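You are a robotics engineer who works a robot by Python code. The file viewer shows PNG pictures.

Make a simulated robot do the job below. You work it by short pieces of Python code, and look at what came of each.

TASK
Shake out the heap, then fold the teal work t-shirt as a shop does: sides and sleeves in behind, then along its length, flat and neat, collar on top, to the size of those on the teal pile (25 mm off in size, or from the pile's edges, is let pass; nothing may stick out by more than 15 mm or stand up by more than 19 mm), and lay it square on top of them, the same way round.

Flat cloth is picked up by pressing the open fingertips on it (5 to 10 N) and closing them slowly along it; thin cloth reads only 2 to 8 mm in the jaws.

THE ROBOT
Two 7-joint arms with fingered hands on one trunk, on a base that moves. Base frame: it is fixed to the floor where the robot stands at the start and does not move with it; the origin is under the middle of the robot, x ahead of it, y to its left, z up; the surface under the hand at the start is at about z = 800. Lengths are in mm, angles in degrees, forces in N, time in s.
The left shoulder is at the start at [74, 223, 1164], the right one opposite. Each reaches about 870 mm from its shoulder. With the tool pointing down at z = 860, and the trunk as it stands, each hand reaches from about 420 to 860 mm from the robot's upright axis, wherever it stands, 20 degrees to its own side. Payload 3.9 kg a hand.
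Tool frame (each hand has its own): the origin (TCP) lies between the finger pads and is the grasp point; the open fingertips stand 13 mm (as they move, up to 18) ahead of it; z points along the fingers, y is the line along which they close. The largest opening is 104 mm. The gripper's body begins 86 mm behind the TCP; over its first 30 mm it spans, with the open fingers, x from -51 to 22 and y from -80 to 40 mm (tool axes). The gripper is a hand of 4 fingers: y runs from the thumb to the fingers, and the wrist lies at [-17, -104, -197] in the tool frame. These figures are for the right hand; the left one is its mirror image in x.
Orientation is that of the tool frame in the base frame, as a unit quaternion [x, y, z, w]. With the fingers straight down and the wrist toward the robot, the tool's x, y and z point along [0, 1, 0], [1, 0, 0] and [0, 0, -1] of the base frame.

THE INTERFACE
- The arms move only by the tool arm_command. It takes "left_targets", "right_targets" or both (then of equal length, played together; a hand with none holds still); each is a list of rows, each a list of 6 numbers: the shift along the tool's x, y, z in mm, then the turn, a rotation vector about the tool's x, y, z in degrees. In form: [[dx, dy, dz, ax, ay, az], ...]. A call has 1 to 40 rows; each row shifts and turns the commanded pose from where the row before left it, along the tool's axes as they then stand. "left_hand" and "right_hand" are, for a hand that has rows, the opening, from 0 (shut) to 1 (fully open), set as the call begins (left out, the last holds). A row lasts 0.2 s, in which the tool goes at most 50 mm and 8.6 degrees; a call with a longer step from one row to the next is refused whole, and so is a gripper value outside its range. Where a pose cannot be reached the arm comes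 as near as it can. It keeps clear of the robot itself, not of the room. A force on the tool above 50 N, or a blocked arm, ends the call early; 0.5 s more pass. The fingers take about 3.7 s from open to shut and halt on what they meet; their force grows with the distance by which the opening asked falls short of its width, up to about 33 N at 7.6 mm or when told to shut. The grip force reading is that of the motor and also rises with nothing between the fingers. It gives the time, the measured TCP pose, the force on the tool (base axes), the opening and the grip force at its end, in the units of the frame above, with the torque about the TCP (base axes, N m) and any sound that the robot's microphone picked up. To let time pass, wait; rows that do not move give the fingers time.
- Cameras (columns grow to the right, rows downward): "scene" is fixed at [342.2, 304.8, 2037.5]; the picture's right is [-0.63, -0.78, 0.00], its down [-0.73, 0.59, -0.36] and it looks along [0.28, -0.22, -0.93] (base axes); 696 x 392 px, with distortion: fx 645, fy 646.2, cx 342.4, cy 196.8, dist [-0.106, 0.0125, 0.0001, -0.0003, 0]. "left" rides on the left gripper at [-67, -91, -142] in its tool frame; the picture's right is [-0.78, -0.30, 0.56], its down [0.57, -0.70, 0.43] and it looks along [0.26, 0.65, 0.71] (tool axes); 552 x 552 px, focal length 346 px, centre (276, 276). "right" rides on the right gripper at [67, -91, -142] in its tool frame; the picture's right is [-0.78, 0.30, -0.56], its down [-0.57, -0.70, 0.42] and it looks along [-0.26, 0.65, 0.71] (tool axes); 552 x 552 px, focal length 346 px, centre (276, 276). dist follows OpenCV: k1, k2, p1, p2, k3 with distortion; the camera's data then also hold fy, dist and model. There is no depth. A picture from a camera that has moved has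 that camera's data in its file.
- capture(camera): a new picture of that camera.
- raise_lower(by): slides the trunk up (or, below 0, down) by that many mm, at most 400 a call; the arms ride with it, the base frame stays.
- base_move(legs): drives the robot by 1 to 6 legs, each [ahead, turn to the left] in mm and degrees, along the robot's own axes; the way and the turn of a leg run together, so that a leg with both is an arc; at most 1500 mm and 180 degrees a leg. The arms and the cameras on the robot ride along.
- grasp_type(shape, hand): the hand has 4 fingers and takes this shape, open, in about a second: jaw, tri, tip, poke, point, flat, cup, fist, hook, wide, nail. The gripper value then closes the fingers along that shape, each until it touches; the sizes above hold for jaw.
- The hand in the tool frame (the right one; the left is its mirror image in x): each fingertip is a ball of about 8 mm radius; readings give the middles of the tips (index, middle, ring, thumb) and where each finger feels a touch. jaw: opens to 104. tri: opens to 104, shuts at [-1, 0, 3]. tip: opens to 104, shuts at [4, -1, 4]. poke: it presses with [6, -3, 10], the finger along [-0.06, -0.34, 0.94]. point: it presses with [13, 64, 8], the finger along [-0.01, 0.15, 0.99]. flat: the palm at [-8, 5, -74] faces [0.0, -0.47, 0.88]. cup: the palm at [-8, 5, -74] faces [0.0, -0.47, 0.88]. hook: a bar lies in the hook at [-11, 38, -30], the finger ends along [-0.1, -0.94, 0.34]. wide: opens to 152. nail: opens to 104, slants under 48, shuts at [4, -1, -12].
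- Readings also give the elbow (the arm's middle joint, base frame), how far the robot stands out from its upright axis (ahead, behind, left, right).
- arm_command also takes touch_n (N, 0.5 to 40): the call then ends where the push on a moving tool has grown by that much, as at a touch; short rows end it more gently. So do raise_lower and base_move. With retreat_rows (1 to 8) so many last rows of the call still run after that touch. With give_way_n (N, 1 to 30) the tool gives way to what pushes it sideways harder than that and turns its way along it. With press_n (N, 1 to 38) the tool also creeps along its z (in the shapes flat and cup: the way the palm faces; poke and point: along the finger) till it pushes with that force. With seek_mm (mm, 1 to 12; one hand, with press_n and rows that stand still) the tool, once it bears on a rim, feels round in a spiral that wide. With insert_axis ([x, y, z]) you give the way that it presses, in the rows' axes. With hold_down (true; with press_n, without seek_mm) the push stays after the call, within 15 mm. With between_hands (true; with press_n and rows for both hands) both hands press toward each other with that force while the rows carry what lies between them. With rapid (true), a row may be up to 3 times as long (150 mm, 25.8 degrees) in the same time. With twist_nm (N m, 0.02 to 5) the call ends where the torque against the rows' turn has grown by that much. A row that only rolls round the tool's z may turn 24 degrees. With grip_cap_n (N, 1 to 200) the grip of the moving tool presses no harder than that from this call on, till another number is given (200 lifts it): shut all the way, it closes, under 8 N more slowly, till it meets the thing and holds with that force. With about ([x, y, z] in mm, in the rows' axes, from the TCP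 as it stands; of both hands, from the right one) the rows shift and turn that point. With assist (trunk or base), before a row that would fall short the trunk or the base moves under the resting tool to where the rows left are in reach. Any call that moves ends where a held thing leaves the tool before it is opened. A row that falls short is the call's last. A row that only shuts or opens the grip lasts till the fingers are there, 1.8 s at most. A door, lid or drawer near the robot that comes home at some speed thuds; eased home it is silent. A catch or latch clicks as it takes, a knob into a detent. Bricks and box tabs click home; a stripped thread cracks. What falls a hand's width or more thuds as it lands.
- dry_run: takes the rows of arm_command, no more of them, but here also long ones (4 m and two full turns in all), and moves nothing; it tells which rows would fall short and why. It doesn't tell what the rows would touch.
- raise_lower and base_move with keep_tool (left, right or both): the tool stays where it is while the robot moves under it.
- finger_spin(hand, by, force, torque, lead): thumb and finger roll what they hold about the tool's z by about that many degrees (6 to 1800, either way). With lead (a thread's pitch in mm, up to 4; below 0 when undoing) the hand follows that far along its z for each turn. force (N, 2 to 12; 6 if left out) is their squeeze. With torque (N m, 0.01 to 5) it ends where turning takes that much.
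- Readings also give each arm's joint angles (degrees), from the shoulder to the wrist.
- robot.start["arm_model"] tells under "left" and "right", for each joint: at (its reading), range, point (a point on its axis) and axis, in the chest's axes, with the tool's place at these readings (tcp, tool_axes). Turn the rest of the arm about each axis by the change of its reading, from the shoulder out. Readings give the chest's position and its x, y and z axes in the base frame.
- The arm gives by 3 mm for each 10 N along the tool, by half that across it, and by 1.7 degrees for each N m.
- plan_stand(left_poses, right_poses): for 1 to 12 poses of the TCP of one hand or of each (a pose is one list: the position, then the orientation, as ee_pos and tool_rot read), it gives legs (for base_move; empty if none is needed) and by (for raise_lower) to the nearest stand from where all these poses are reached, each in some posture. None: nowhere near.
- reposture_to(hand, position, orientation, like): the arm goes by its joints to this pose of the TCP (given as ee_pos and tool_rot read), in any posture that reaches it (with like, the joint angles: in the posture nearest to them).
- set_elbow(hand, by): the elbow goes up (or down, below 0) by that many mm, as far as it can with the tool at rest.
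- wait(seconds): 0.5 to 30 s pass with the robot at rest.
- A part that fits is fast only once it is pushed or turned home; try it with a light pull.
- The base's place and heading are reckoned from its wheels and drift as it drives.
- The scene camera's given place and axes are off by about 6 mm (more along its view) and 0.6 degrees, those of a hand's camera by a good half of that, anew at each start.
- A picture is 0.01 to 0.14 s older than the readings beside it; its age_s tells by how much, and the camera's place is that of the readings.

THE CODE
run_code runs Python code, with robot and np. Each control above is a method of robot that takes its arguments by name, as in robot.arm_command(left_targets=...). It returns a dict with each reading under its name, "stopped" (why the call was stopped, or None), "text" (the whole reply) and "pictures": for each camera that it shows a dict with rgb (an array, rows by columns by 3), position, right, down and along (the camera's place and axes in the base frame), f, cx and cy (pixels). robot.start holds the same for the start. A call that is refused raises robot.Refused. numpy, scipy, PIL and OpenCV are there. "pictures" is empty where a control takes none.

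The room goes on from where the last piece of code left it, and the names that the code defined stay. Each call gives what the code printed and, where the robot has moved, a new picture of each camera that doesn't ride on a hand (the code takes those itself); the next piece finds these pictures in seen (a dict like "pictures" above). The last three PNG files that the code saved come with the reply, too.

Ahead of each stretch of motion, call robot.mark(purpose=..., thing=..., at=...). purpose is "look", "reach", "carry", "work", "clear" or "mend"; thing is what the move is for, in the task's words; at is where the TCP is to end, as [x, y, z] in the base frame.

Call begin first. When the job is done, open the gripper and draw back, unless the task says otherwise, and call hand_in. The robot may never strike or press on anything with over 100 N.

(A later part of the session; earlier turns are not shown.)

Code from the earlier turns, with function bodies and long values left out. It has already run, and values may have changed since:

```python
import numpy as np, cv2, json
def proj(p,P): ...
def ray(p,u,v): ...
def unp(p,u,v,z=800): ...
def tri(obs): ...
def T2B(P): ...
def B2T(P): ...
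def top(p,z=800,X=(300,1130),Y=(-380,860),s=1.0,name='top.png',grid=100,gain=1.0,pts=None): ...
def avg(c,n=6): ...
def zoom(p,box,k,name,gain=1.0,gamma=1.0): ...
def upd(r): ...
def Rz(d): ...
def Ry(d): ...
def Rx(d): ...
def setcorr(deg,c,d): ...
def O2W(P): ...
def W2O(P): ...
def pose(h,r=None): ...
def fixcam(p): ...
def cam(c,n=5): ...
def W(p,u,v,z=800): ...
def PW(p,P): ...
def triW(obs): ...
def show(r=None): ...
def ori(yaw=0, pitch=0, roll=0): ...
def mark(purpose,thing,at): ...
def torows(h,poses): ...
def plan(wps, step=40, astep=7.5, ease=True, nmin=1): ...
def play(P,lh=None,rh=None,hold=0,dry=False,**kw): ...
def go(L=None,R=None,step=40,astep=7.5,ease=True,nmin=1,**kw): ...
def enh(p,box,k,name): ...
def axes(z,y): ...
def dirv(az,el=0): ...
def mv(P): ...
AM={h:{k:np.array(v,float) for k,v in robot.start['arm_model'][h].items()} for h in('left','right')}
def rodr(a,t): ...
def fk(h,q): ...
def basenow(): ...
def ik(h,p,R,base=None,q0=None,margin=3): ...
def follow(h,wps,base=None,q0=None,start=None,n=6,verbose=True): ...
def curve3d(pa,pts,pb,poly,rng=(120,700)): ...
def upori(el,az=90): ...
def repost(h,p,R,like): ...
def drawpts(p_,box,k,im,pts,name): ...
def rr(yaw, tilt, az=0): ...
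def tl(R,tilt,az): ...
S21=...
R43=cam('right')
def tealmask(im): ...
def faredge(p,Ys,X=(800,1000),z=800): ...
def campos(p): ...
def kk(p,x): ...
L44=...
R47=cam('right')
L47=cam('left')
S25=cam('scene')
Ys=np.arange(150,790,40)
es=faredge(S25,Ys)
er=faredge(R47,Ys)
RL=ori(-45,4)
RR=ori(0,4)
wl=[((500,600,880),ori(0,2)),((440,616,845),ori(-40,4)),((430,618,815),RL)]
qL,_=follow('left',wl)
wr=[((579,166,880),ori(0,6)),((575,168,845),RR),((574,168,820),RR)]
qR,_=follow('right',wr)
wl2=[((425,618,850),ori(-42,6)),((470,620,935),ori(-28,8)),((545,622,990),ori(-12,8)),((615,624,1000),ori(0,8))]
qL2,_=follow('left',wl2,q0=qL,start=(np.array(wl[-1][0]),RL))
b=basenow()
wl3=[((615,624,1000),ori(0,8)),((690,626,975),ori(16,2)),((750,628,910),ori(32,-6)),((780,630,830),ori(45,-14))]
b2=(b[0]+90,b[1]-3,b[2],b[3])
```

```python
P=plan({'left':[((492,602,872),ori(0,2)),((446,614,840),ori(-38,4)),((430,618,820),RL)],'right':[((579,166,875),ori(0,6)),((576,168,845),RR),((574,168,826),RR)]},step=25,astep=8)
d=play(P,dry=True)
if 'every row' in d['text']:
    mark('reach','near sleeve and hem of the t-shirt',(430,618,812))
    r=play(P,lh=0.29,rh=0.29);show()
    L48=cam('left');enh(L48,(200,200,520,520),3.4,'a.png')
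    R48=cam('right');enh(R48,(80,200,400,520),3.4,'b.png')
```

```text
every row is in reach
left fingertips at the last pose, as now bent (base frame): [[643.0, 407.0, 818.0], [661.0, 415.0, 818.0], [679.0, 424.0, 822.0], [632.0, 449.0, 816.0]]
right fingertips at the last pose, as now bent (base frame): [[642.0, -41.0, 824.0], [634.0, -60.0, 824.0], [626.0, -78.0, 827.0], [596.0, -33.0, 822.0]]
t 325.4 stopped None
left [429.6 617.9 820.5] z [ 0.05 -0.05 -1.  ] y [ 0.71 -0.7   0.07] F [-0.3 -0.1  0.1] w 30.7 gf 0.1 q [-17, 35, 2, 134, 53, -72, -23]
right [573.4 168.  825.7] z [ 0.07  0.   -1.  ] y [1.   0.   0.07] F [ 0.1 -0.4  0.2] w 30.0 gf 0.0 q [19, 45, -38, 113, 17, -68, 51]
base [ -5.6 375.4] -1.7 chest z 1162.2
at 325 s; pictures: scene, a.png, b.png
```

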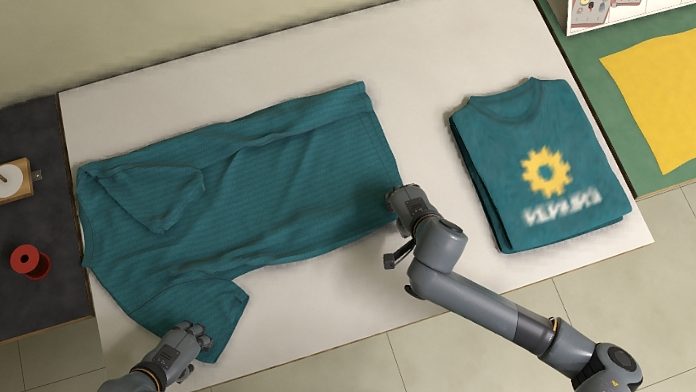

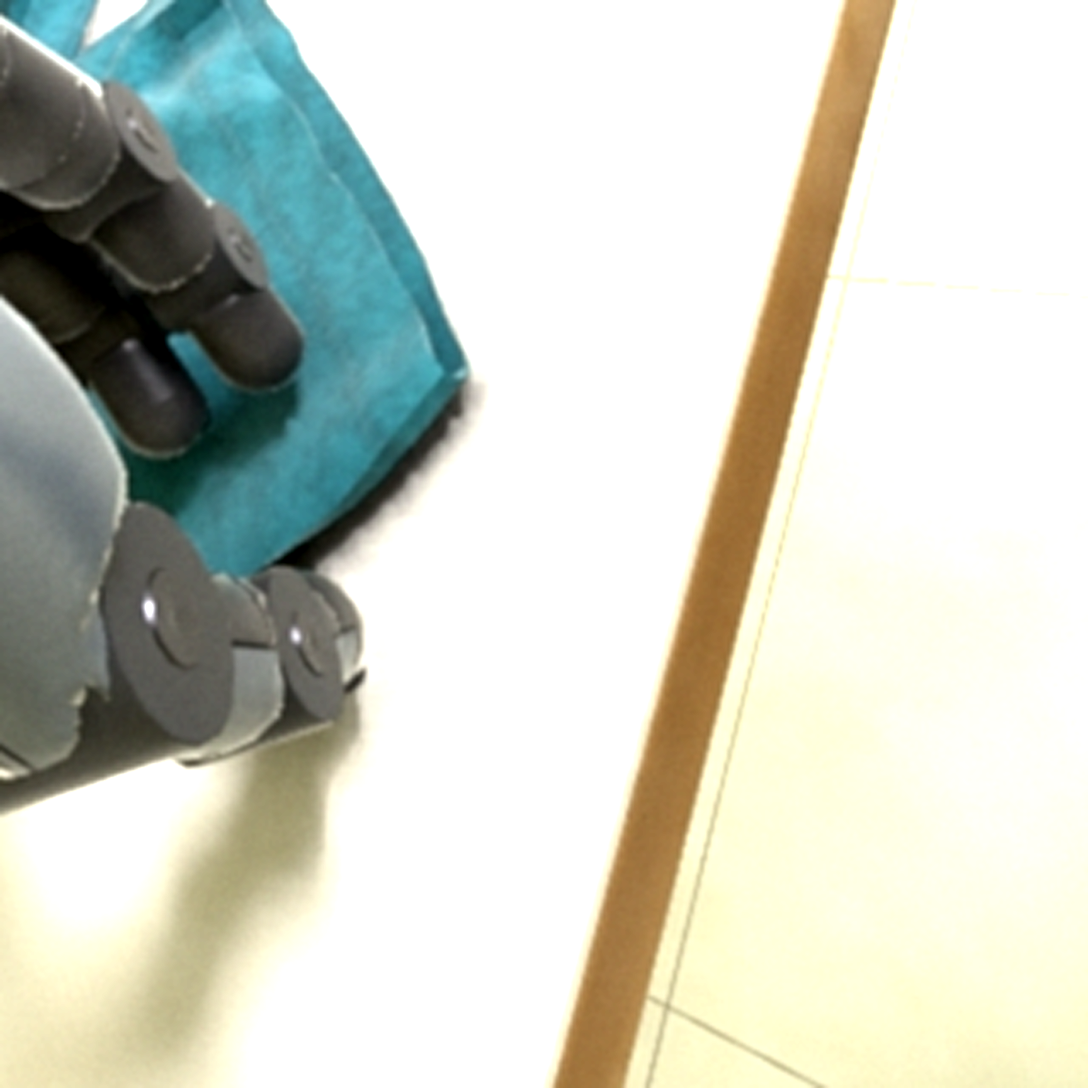

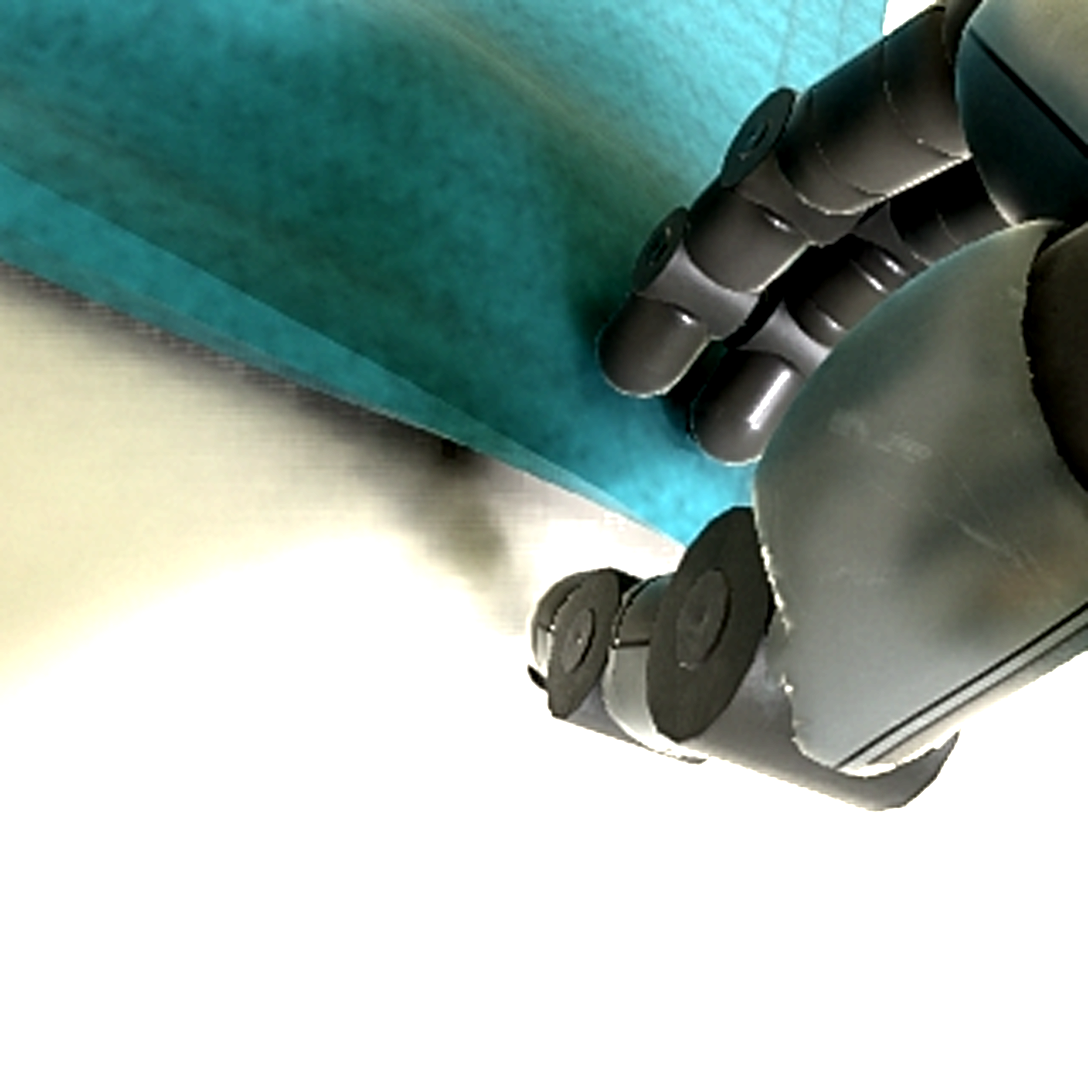

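```python
r=go(L=[((430,618,814),RL)],R=[((580,168,818),RR)],step=6,ease=False)
r=upd(robot.arm_command(left_targets=[[0]*6]*5,right_targets=[[0]*6]*5,press_n=5));show()
r=upd(robot.arm_command(left_targets=[[0]*6]*7,right_targets=[[0]*6]*7,left_hand=0.0,right_hand=0.0,press_n=5));show()
print(r['left_fingertips'],r['right_fingertips'])
L49=cam('left');enh(L49,(200,200,520,520),3.4,'a.png')
R49=cam('right');enh(R49,(80,200,400,520),3.4,'b.png');
```

```text
t 327.8 stopped None
left [430.3 617.5 813. ] z [ 0.05 -0.05 -1.  ] y [ 0.7  -0.71  0.07] F [-0.   0.9  5.5] w 29.6 gf 0.1 q [-17, 35, 1, 133, 53, -72, -24]
right [580.2 168.4 812.7] z [ 0.07  0.   -1.  ] y [1.   0.   0.07] F [-0.6 -0.7  5.1] w 30.4 gf 0.0 q [20, 44, -38, 110, 17, -66, 51]
base [ -5.6 375.4] -1.7 chest z 1162.3
t 331.1 stopped None
left [430.  617.9 810.9] z [ 0.05 -0.05 -1.  ] y [ 0.7  -0.71  0.07] F [-1.2  0.7  6.2] w 0.0 gf 32.8 q [-17, 35, 1, 132, 53, -71, -25]
right [580.7 168.6 813. ] z [ 0.07  0.   -1.  ] y [1.   0.   0.07] F [-0.1 -0.8  4.5] w 0.0 gf 32.9 q [20, 44, -38, 110, 16, -66, 51]
base [ -5.6 375.4] -1.7 chest z 1162.3
[[-7.6, 0.1, 3.6], [11.3, 2.2, 3.1], [28.7, -0.3, 0.1], [2.3, -0.3, 1.3]] [[7.0, 3.7, 4.3], [-11.3, 3.3, 5.2], [-29.2, -0.1, 0.8], [-1.6, -7.8, 2.7]]
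at 331 s; pictures: scene, a.png, b.png
```

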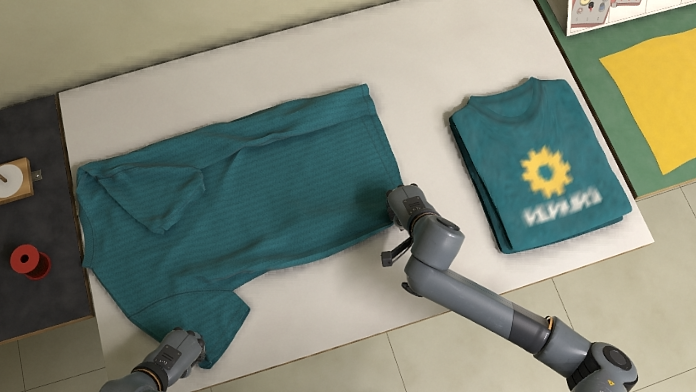

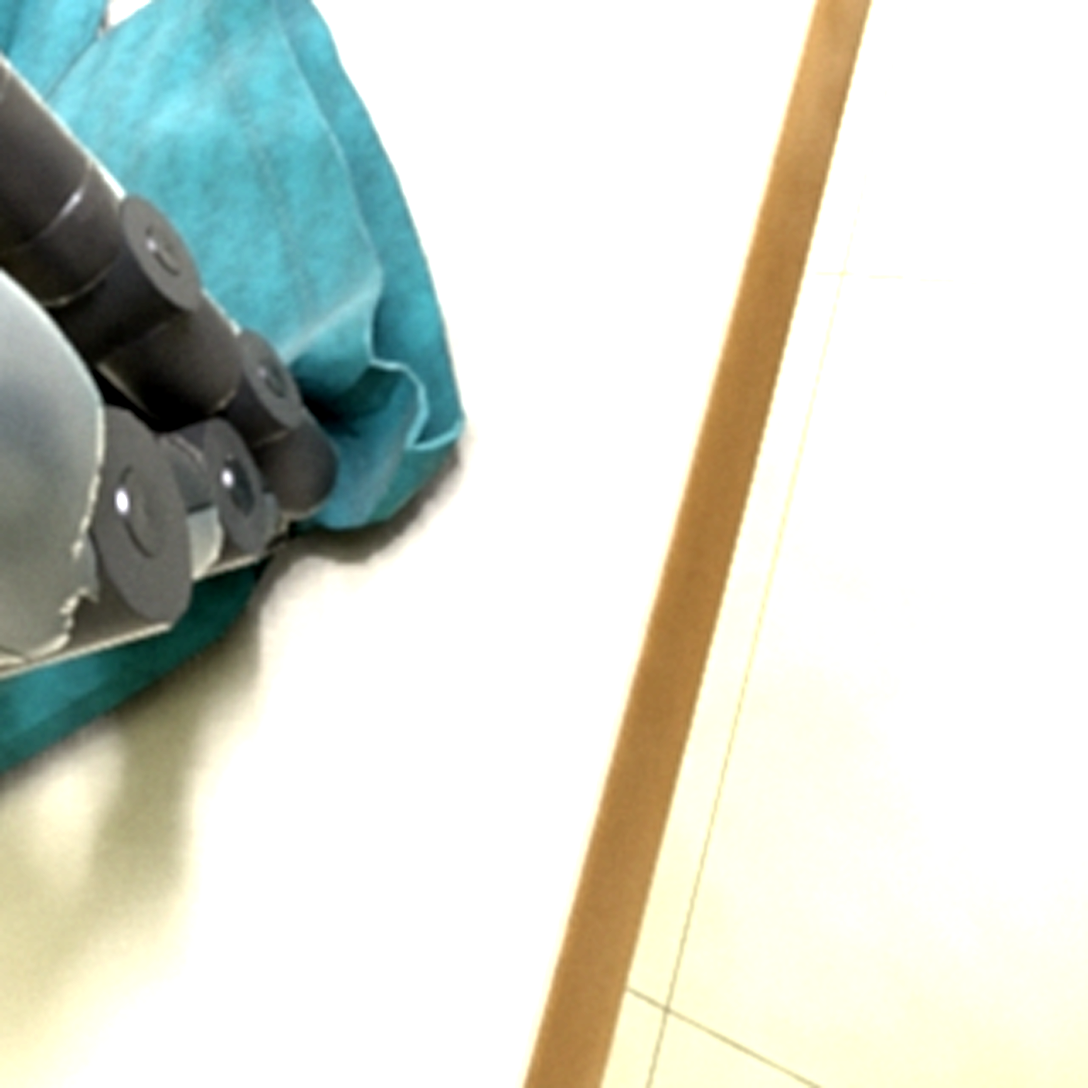

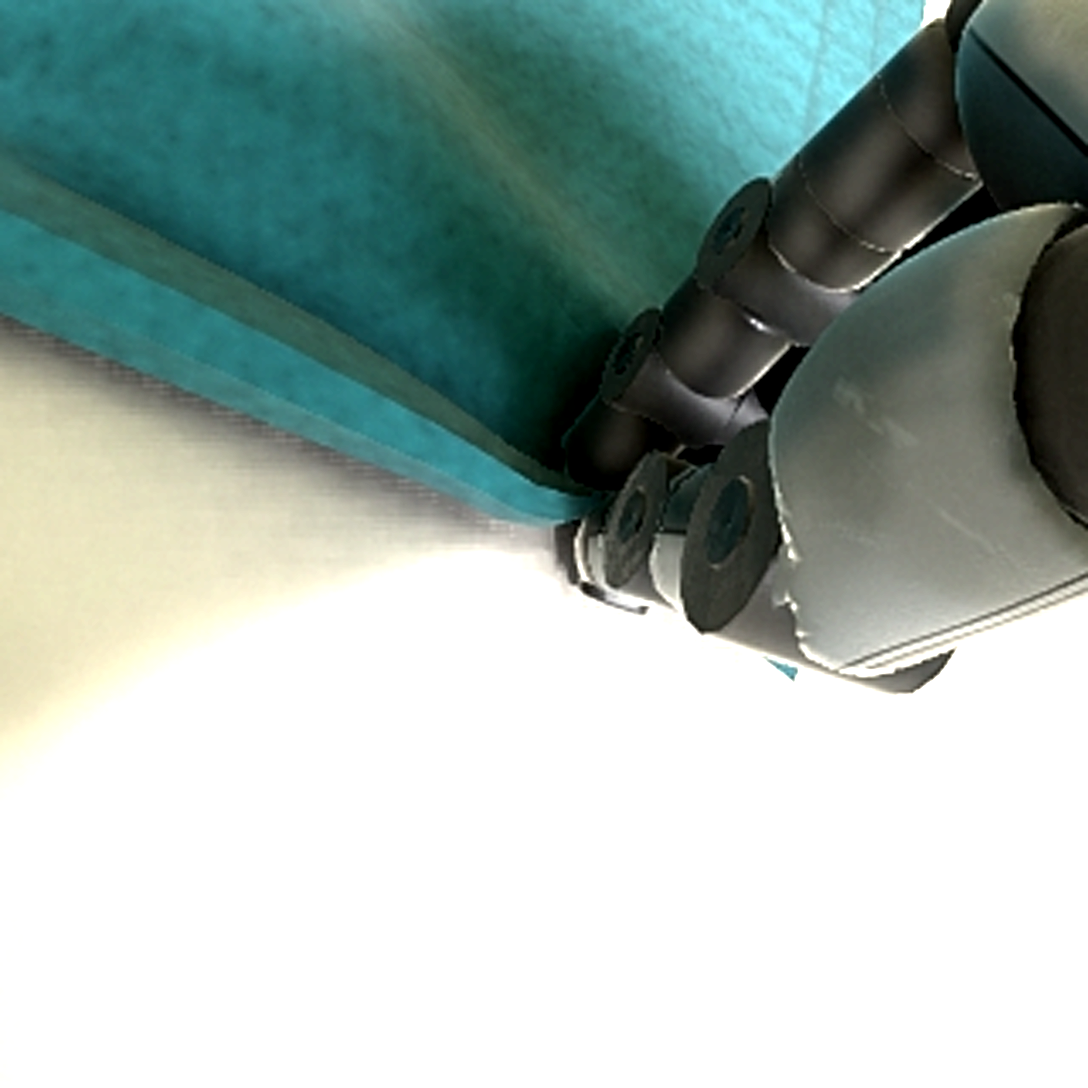

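```python
mark('work','near side of the t-shirt',(445,618,860))
r=go(L=[((431,618,830),RL),((443,618,862),ori(-41,5))],R=[((580,166,822),RR),((581,163,832),RR)],step=14);show()
print(r['left_fingertips'],r['right_fingertips'])
L50=cam('left');enh(L50,(100,100,552,552),2.4,'a.png')
R50=cam('right');enh(R50,(0,100,452,552),2.4,'b.png')
S26=cam('scene');top(S26,805,X=(360,1000),Y=(80,830),s=1.6,name='c.png',gain=1.6,grid=50);
```

```text
t 332.5 stopped None
left [443.6 618.1 859.5] z [ 0.06 -0.06 -1.  ] y [ 0.75 -0.65  0.08] F [-0.3 -0.   0.1] w 0.0 gf 12.1 q [-14, 36, 4, 136, 53, -76, -16]
right [581.  162.9 828.3] z [ 0.07 -0.   -1.  ] y [ 1.   -0.    0.07] F [ 0.3 -0.1  0.2] w 0.0 gf 33.0 q [20, 45, -37, 112, 18, -68, 50]
base [ -5.6 375.4] -1.7 chest z 1162.3
[[-7.4, 2.8, 3.6], [11.2, 3.8, 2.9], [30.4, 4.0, 0.3], [2.1, -1.2, 0.8]] [[7.2, 3.1, 3.2], [-11.3, 3.3, 5.2], [-29.2, -0.1, 0.8], [-2.1, -7.4, 2.7]]
at 333 s; pictures: scene, a.png, b.png, c.png
```

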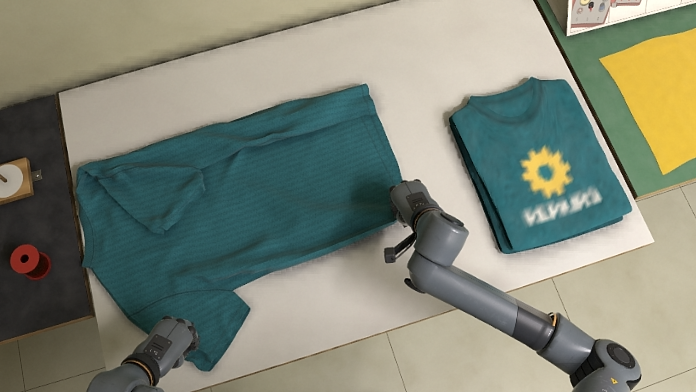

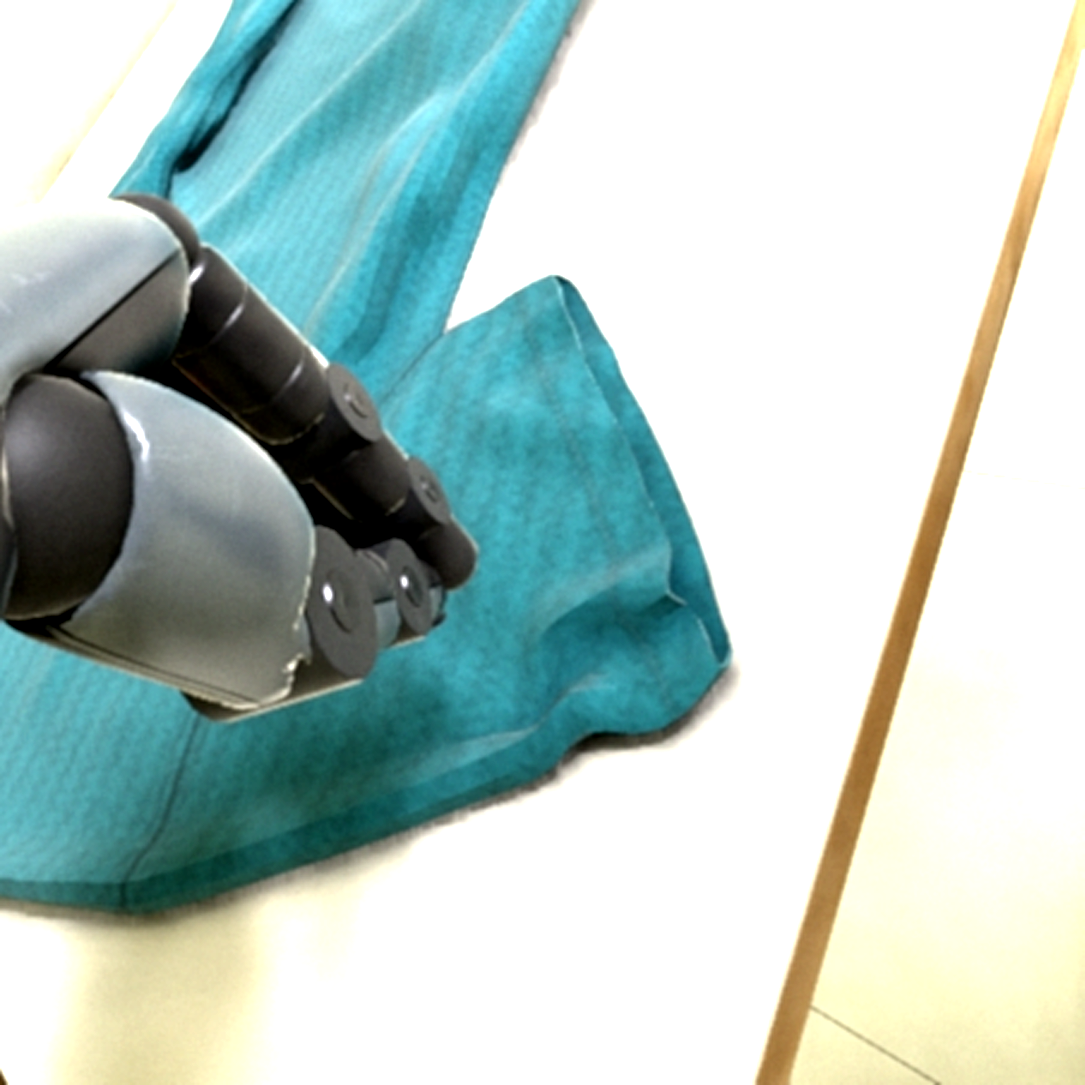

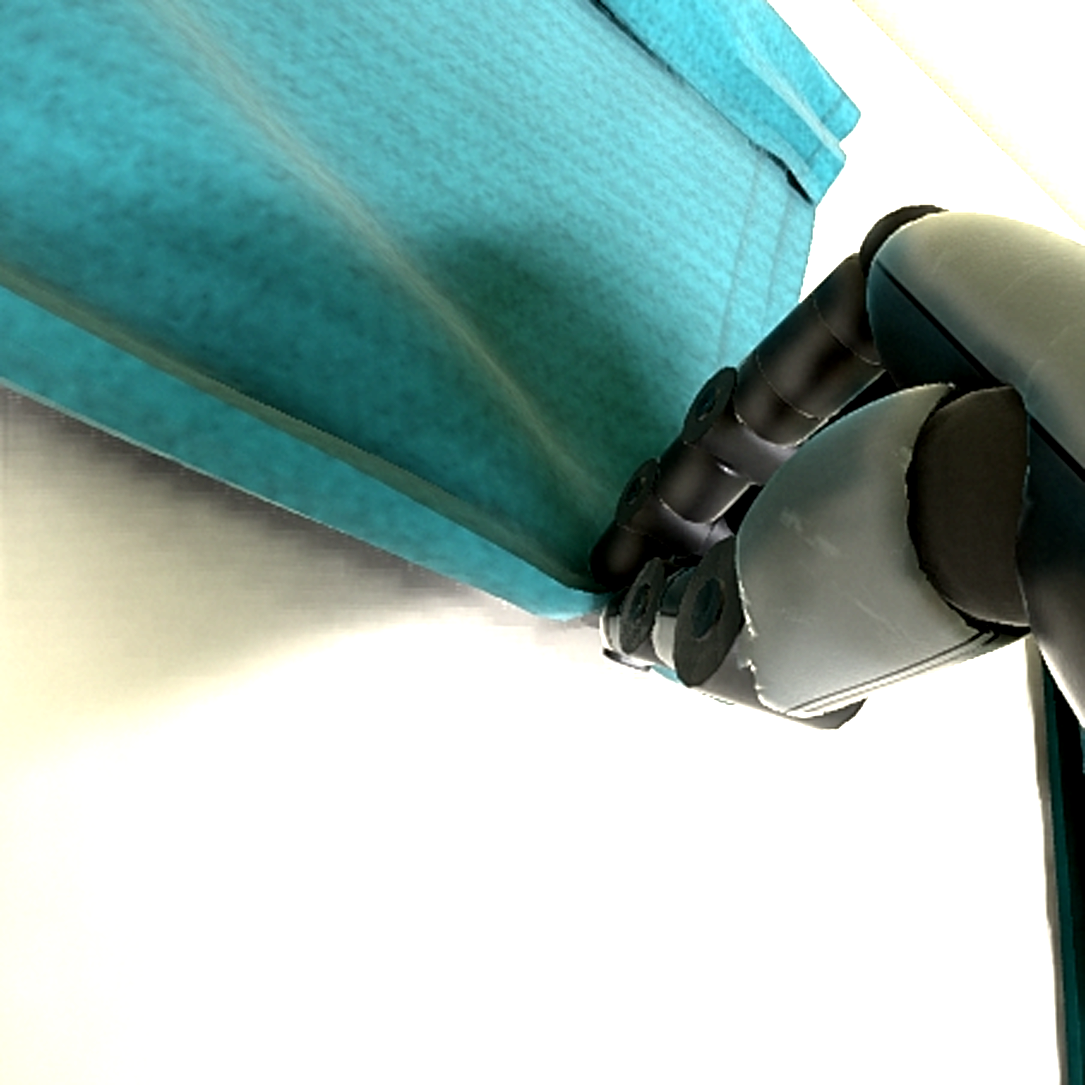

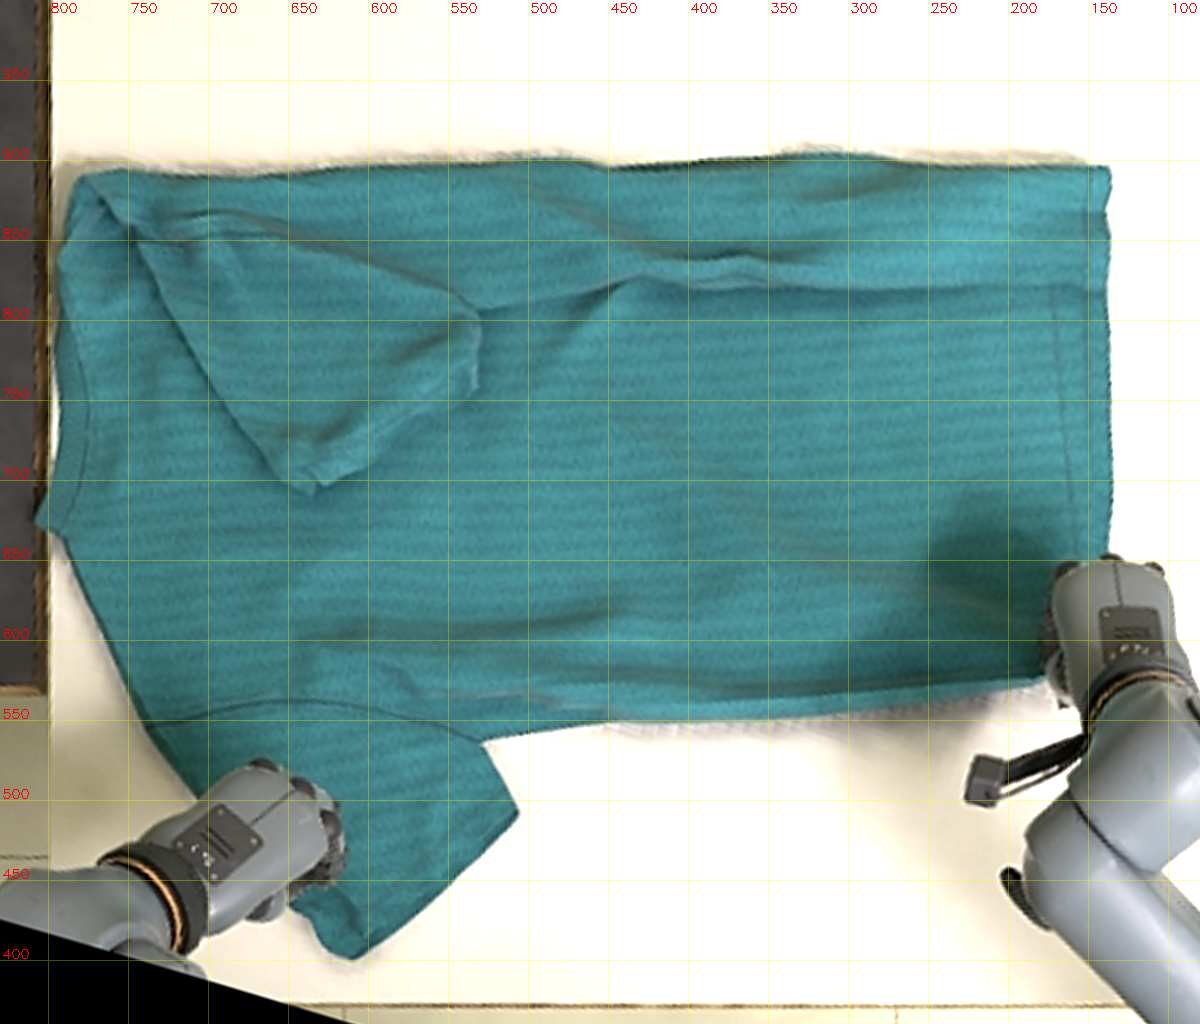

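```python
top(L50,806,X=(370,560),Y=(520,720),s=5.5,name='a.png',gain=1.3,grid=20);print(campos(L50))
```

```text
[322.52477818 635.88584376 993.9       ]
at 333 s; pictures: a.png
```

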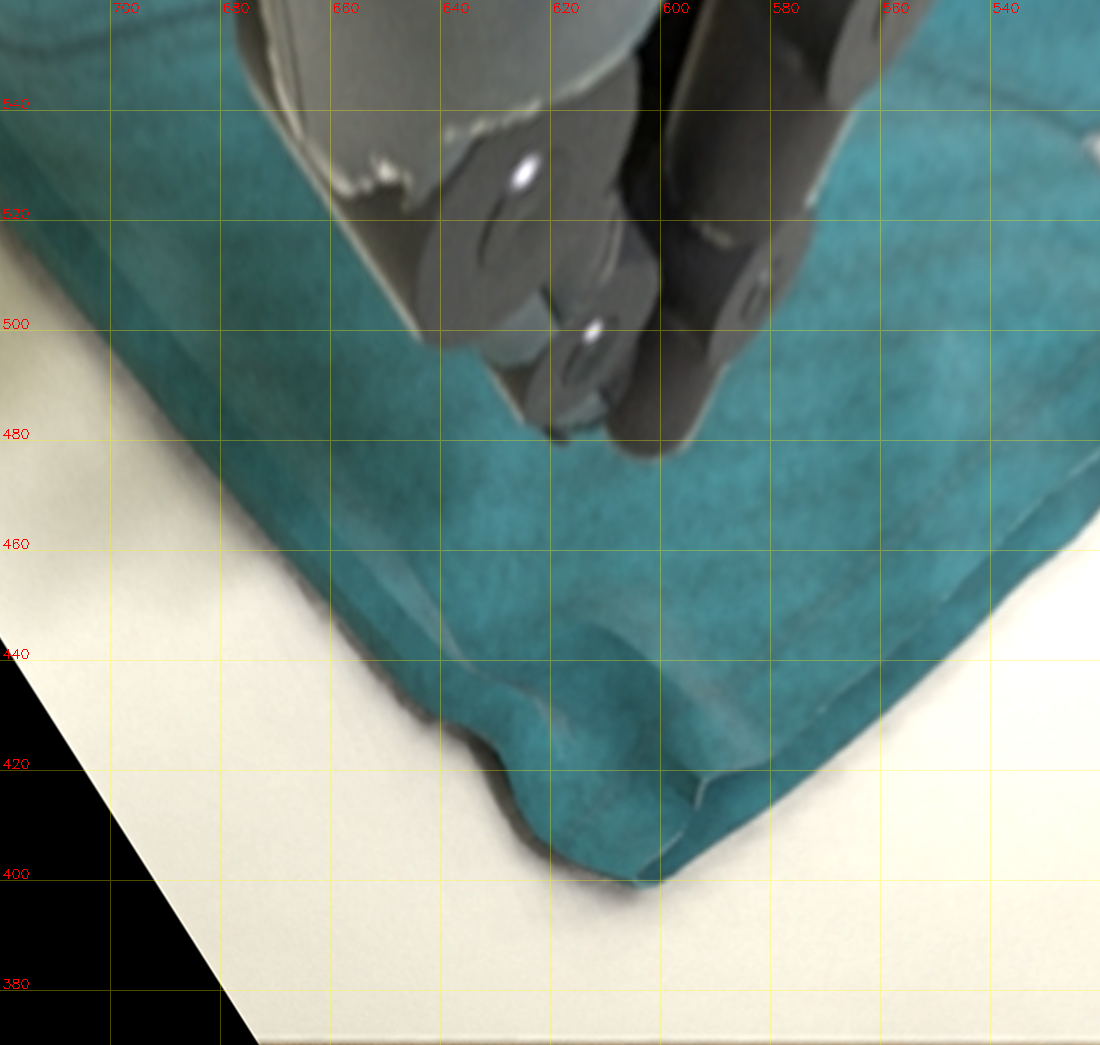

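```python
RL=ori(-45,8)
mark('mend','near sleeve of the t-shirt',(433,624,813))
r=go(L=[((436,623,838),RL)],step=4,lh=0.37)
r=go(L=[((433,624,822),RL),((433,624,808),RL)],step=5,ease=False,touch_n=2.0);show()
L51=cam('left');enh(L51,(200,200,520,520),3.4,'b.png')
p,R=pose('left');dd=dirv(-45)
r=play({'left':[(p+dd*s+[0,0,-s*0.16],R) for s in (1.5,3.5,5.5,7.5,9.5,11,12,12)]},lh=0.0)
r=upd(robot.wait(seconds=0.5));show();print(r['left_fingertips'])
L52=cam('left');enh(L52,(200,200,520,520),3.4,'a.png');
```

```text
STOP stopped in row 7 (left hand): the force on the tool changed by as much as was asked; the commanded pose now lies on the row's line, as far along as the tool got
t 336.2 stopped stopped in row 7 (left hand): the force on the tool changed by as much as was asked; the commanded pose now lies on the row's line, as far along as the tool got
left [433.3 624.4 815.4] z [ 0.1  -0.1  -0.99] y [ 0.7  -0.7   0.15] F [-0.3  0.3  0.6] w 38.0 gf 0.1 q [-19, 34, 4, 132, 58, -68, -29]
right [581.  163.  828.1] z [ 0.07 -0.   -1.  ] y [ 1.   -0.    0.07] F [ 0.  -0.1  0.3] w 0.0 gf 33.6 q [20, 45, -37, 112, 18, -68, 50]
base [ -5.6 375.4] -1.7 chest z 1162.2
t 338.9 stopped None
left [440.9 615.8 813.7] z [ 0.1  -0.1  -0.99] y [ 0.7  -0.7   0.15] F [-0.5 -0.1  0.9] w 0.0 gf 33.0 q [-18, 34, 2, 131, 56, -68, -28]
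right [581.  163.  828.2] z [ 0.07 -0.   -1.  ] y [ 1.   -0.    0.07] F [0.1 0.2 0.3] w 0.0 gf 32.7 q [20, 45, -37, 112, 18, -68, 50]
base [ -5.6 375.4] -1.7 chest z 1162.3
[[-5.8, -2.9, 2.7], [10.7, 3.1, 5.5], [29.2, 0.0, 1.6], [2.3, -8.6, 2.8]]
at 339 s; pictures: scene, b.png, a.png
```

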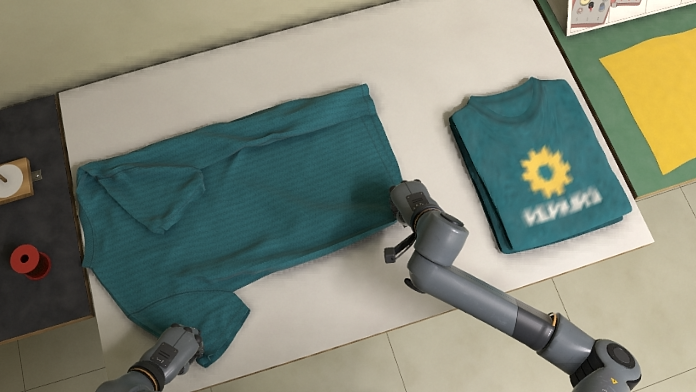

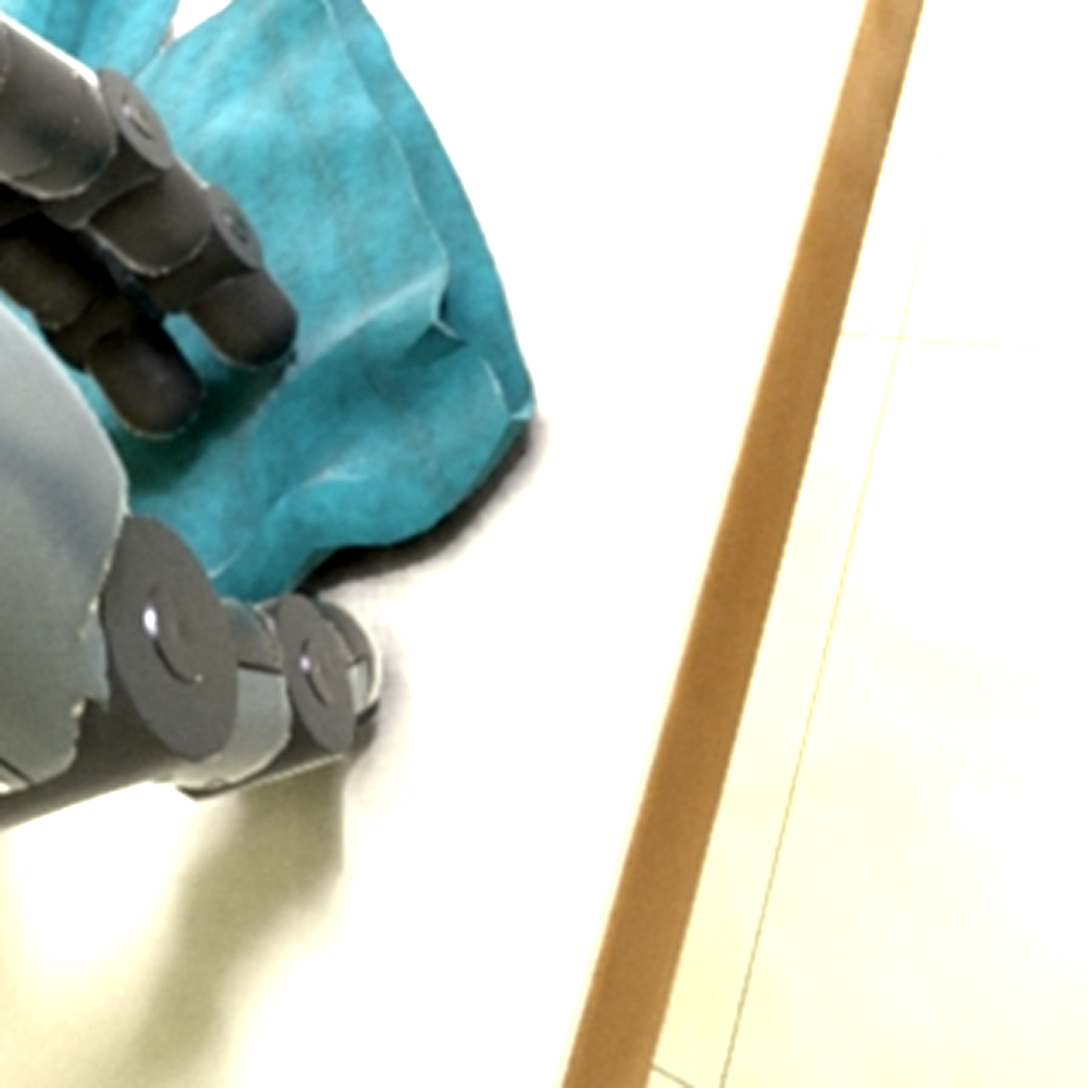

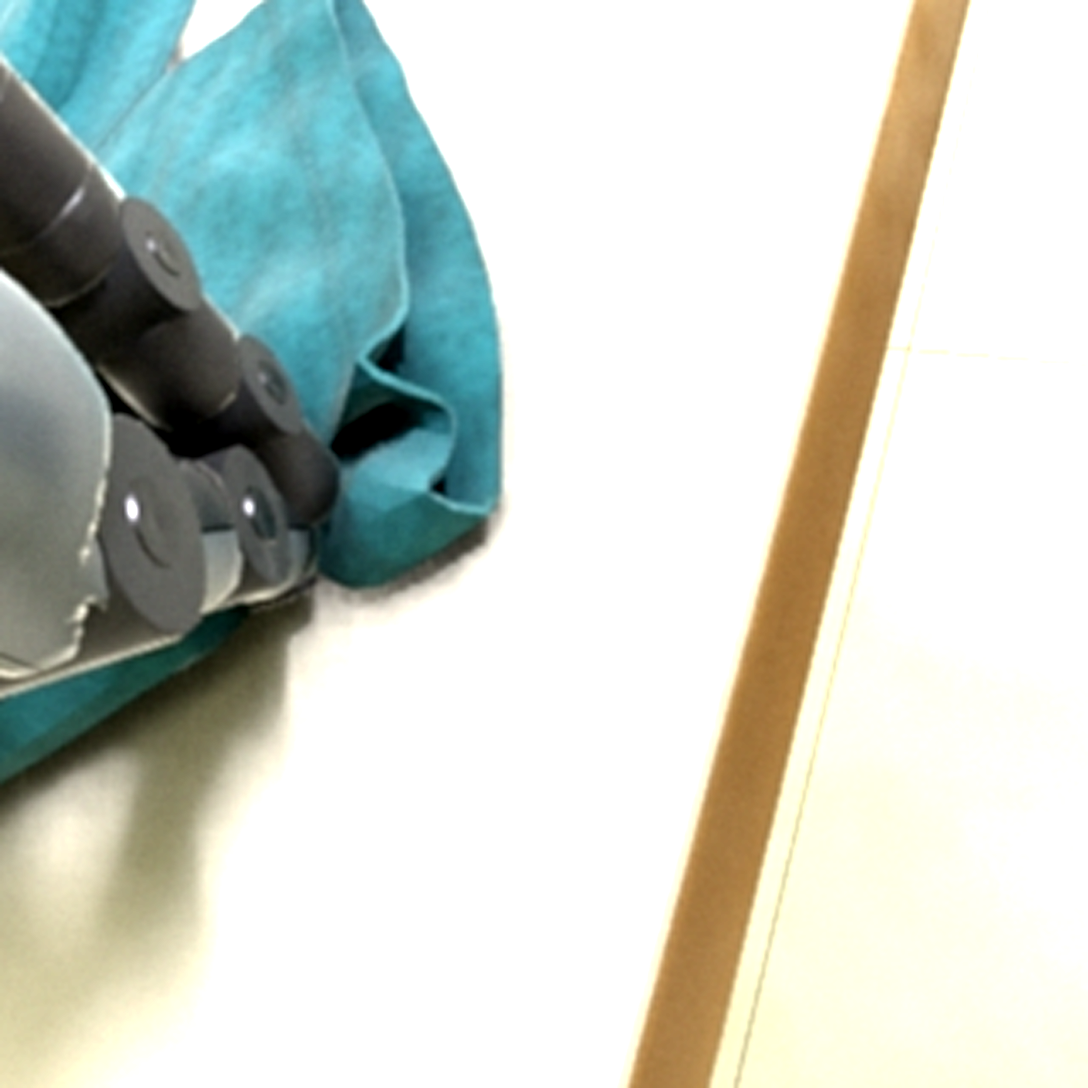

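```python
mark('work','near side of the t-shirt',(612,630,985))
r=go(L=[((442,618,832),RL),((451,622,866),ori(-38,8))],step=14);show()
if r['left_grip_force']>25:
    P=plan({'left':[((493,626,932),ori(-25,8)),((557,629,974),ori(-11,8)),((612,630,985),ori(0,8))],'right':[((591,162,843),ori(0,3)),((606,161,852),ori(0,2)),((619,161,855),ori(0,0))]},step=26)
    d=play(P,dry=True)
    if 'every row' in d['text']: r=play(P);show()
L53=cam('left');enh(L53,(0,0,552,552),2,'a.png')
R53=cam('right');enh(R53,(0,0,552,552),2,'b.png')
S27=cam('scene');top(S27,805,X=(360,1000),Y=(80,830),s=1.6,name='c.png',gain=1.6,grid=50);
```

```text
t 340.2 stopped None
left [451.3 622.  865.9] z [ 0.11 -0.09 -0.99] y [ 0.78 -0.61  0.14] F [-0.2  0.  -0.3] w 0.0 gf 33.0 q [-15, 35, 5, 136, 52, -73, -15]
right [581.1 163.  828.1] z [ 0.07 -0.   -1.  ] y [ 1.   -0.    0.07] F [0.  0.  0.2] w 0.0 gf 33.0 q [20, 45, -37, 112, 18, -68, 50]
base [ -5.6 375.4] -1.7 chest z 1162.3
every row is in reach
left fingertips at the last pose, as now bent (base frame): [[812.0, 372.0, 983.0], [824.0, 386.0, 980.0], [827.0, 404.0, 984.0], [810.0, 381.0, 981.0]]
right fingertips at the last pose, as now bent (base frame): [[662.0, -59.0, 851.0], [657.0, -76.0, 850.0], [647.0, -91.0, 854.0], [650.0, -64.0, 852.0]]
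t 342.8 stopped None
left [612.2 630.2 985.5] z [ 0.15  0.01 -0.99] y [0.99 0.   0.15] F [-0.2 -0.5 -0.3] w 0.0 gf 33.2 q [22, 36, -8, 117, 23, -88, 29]
right [619.  160.9 855.1] z [ 0.  0. -1.] y [1. 0. 0.] F [0.3 0.1 0.4] w 0.0 gf 32.6 q [30, 43, -36, 104, 27, -72, 45]
base [ -5.6 375.4] -1.7 chest z 1162.8
at 343 s; pictures: scene, a.png, b.png, c.png
```

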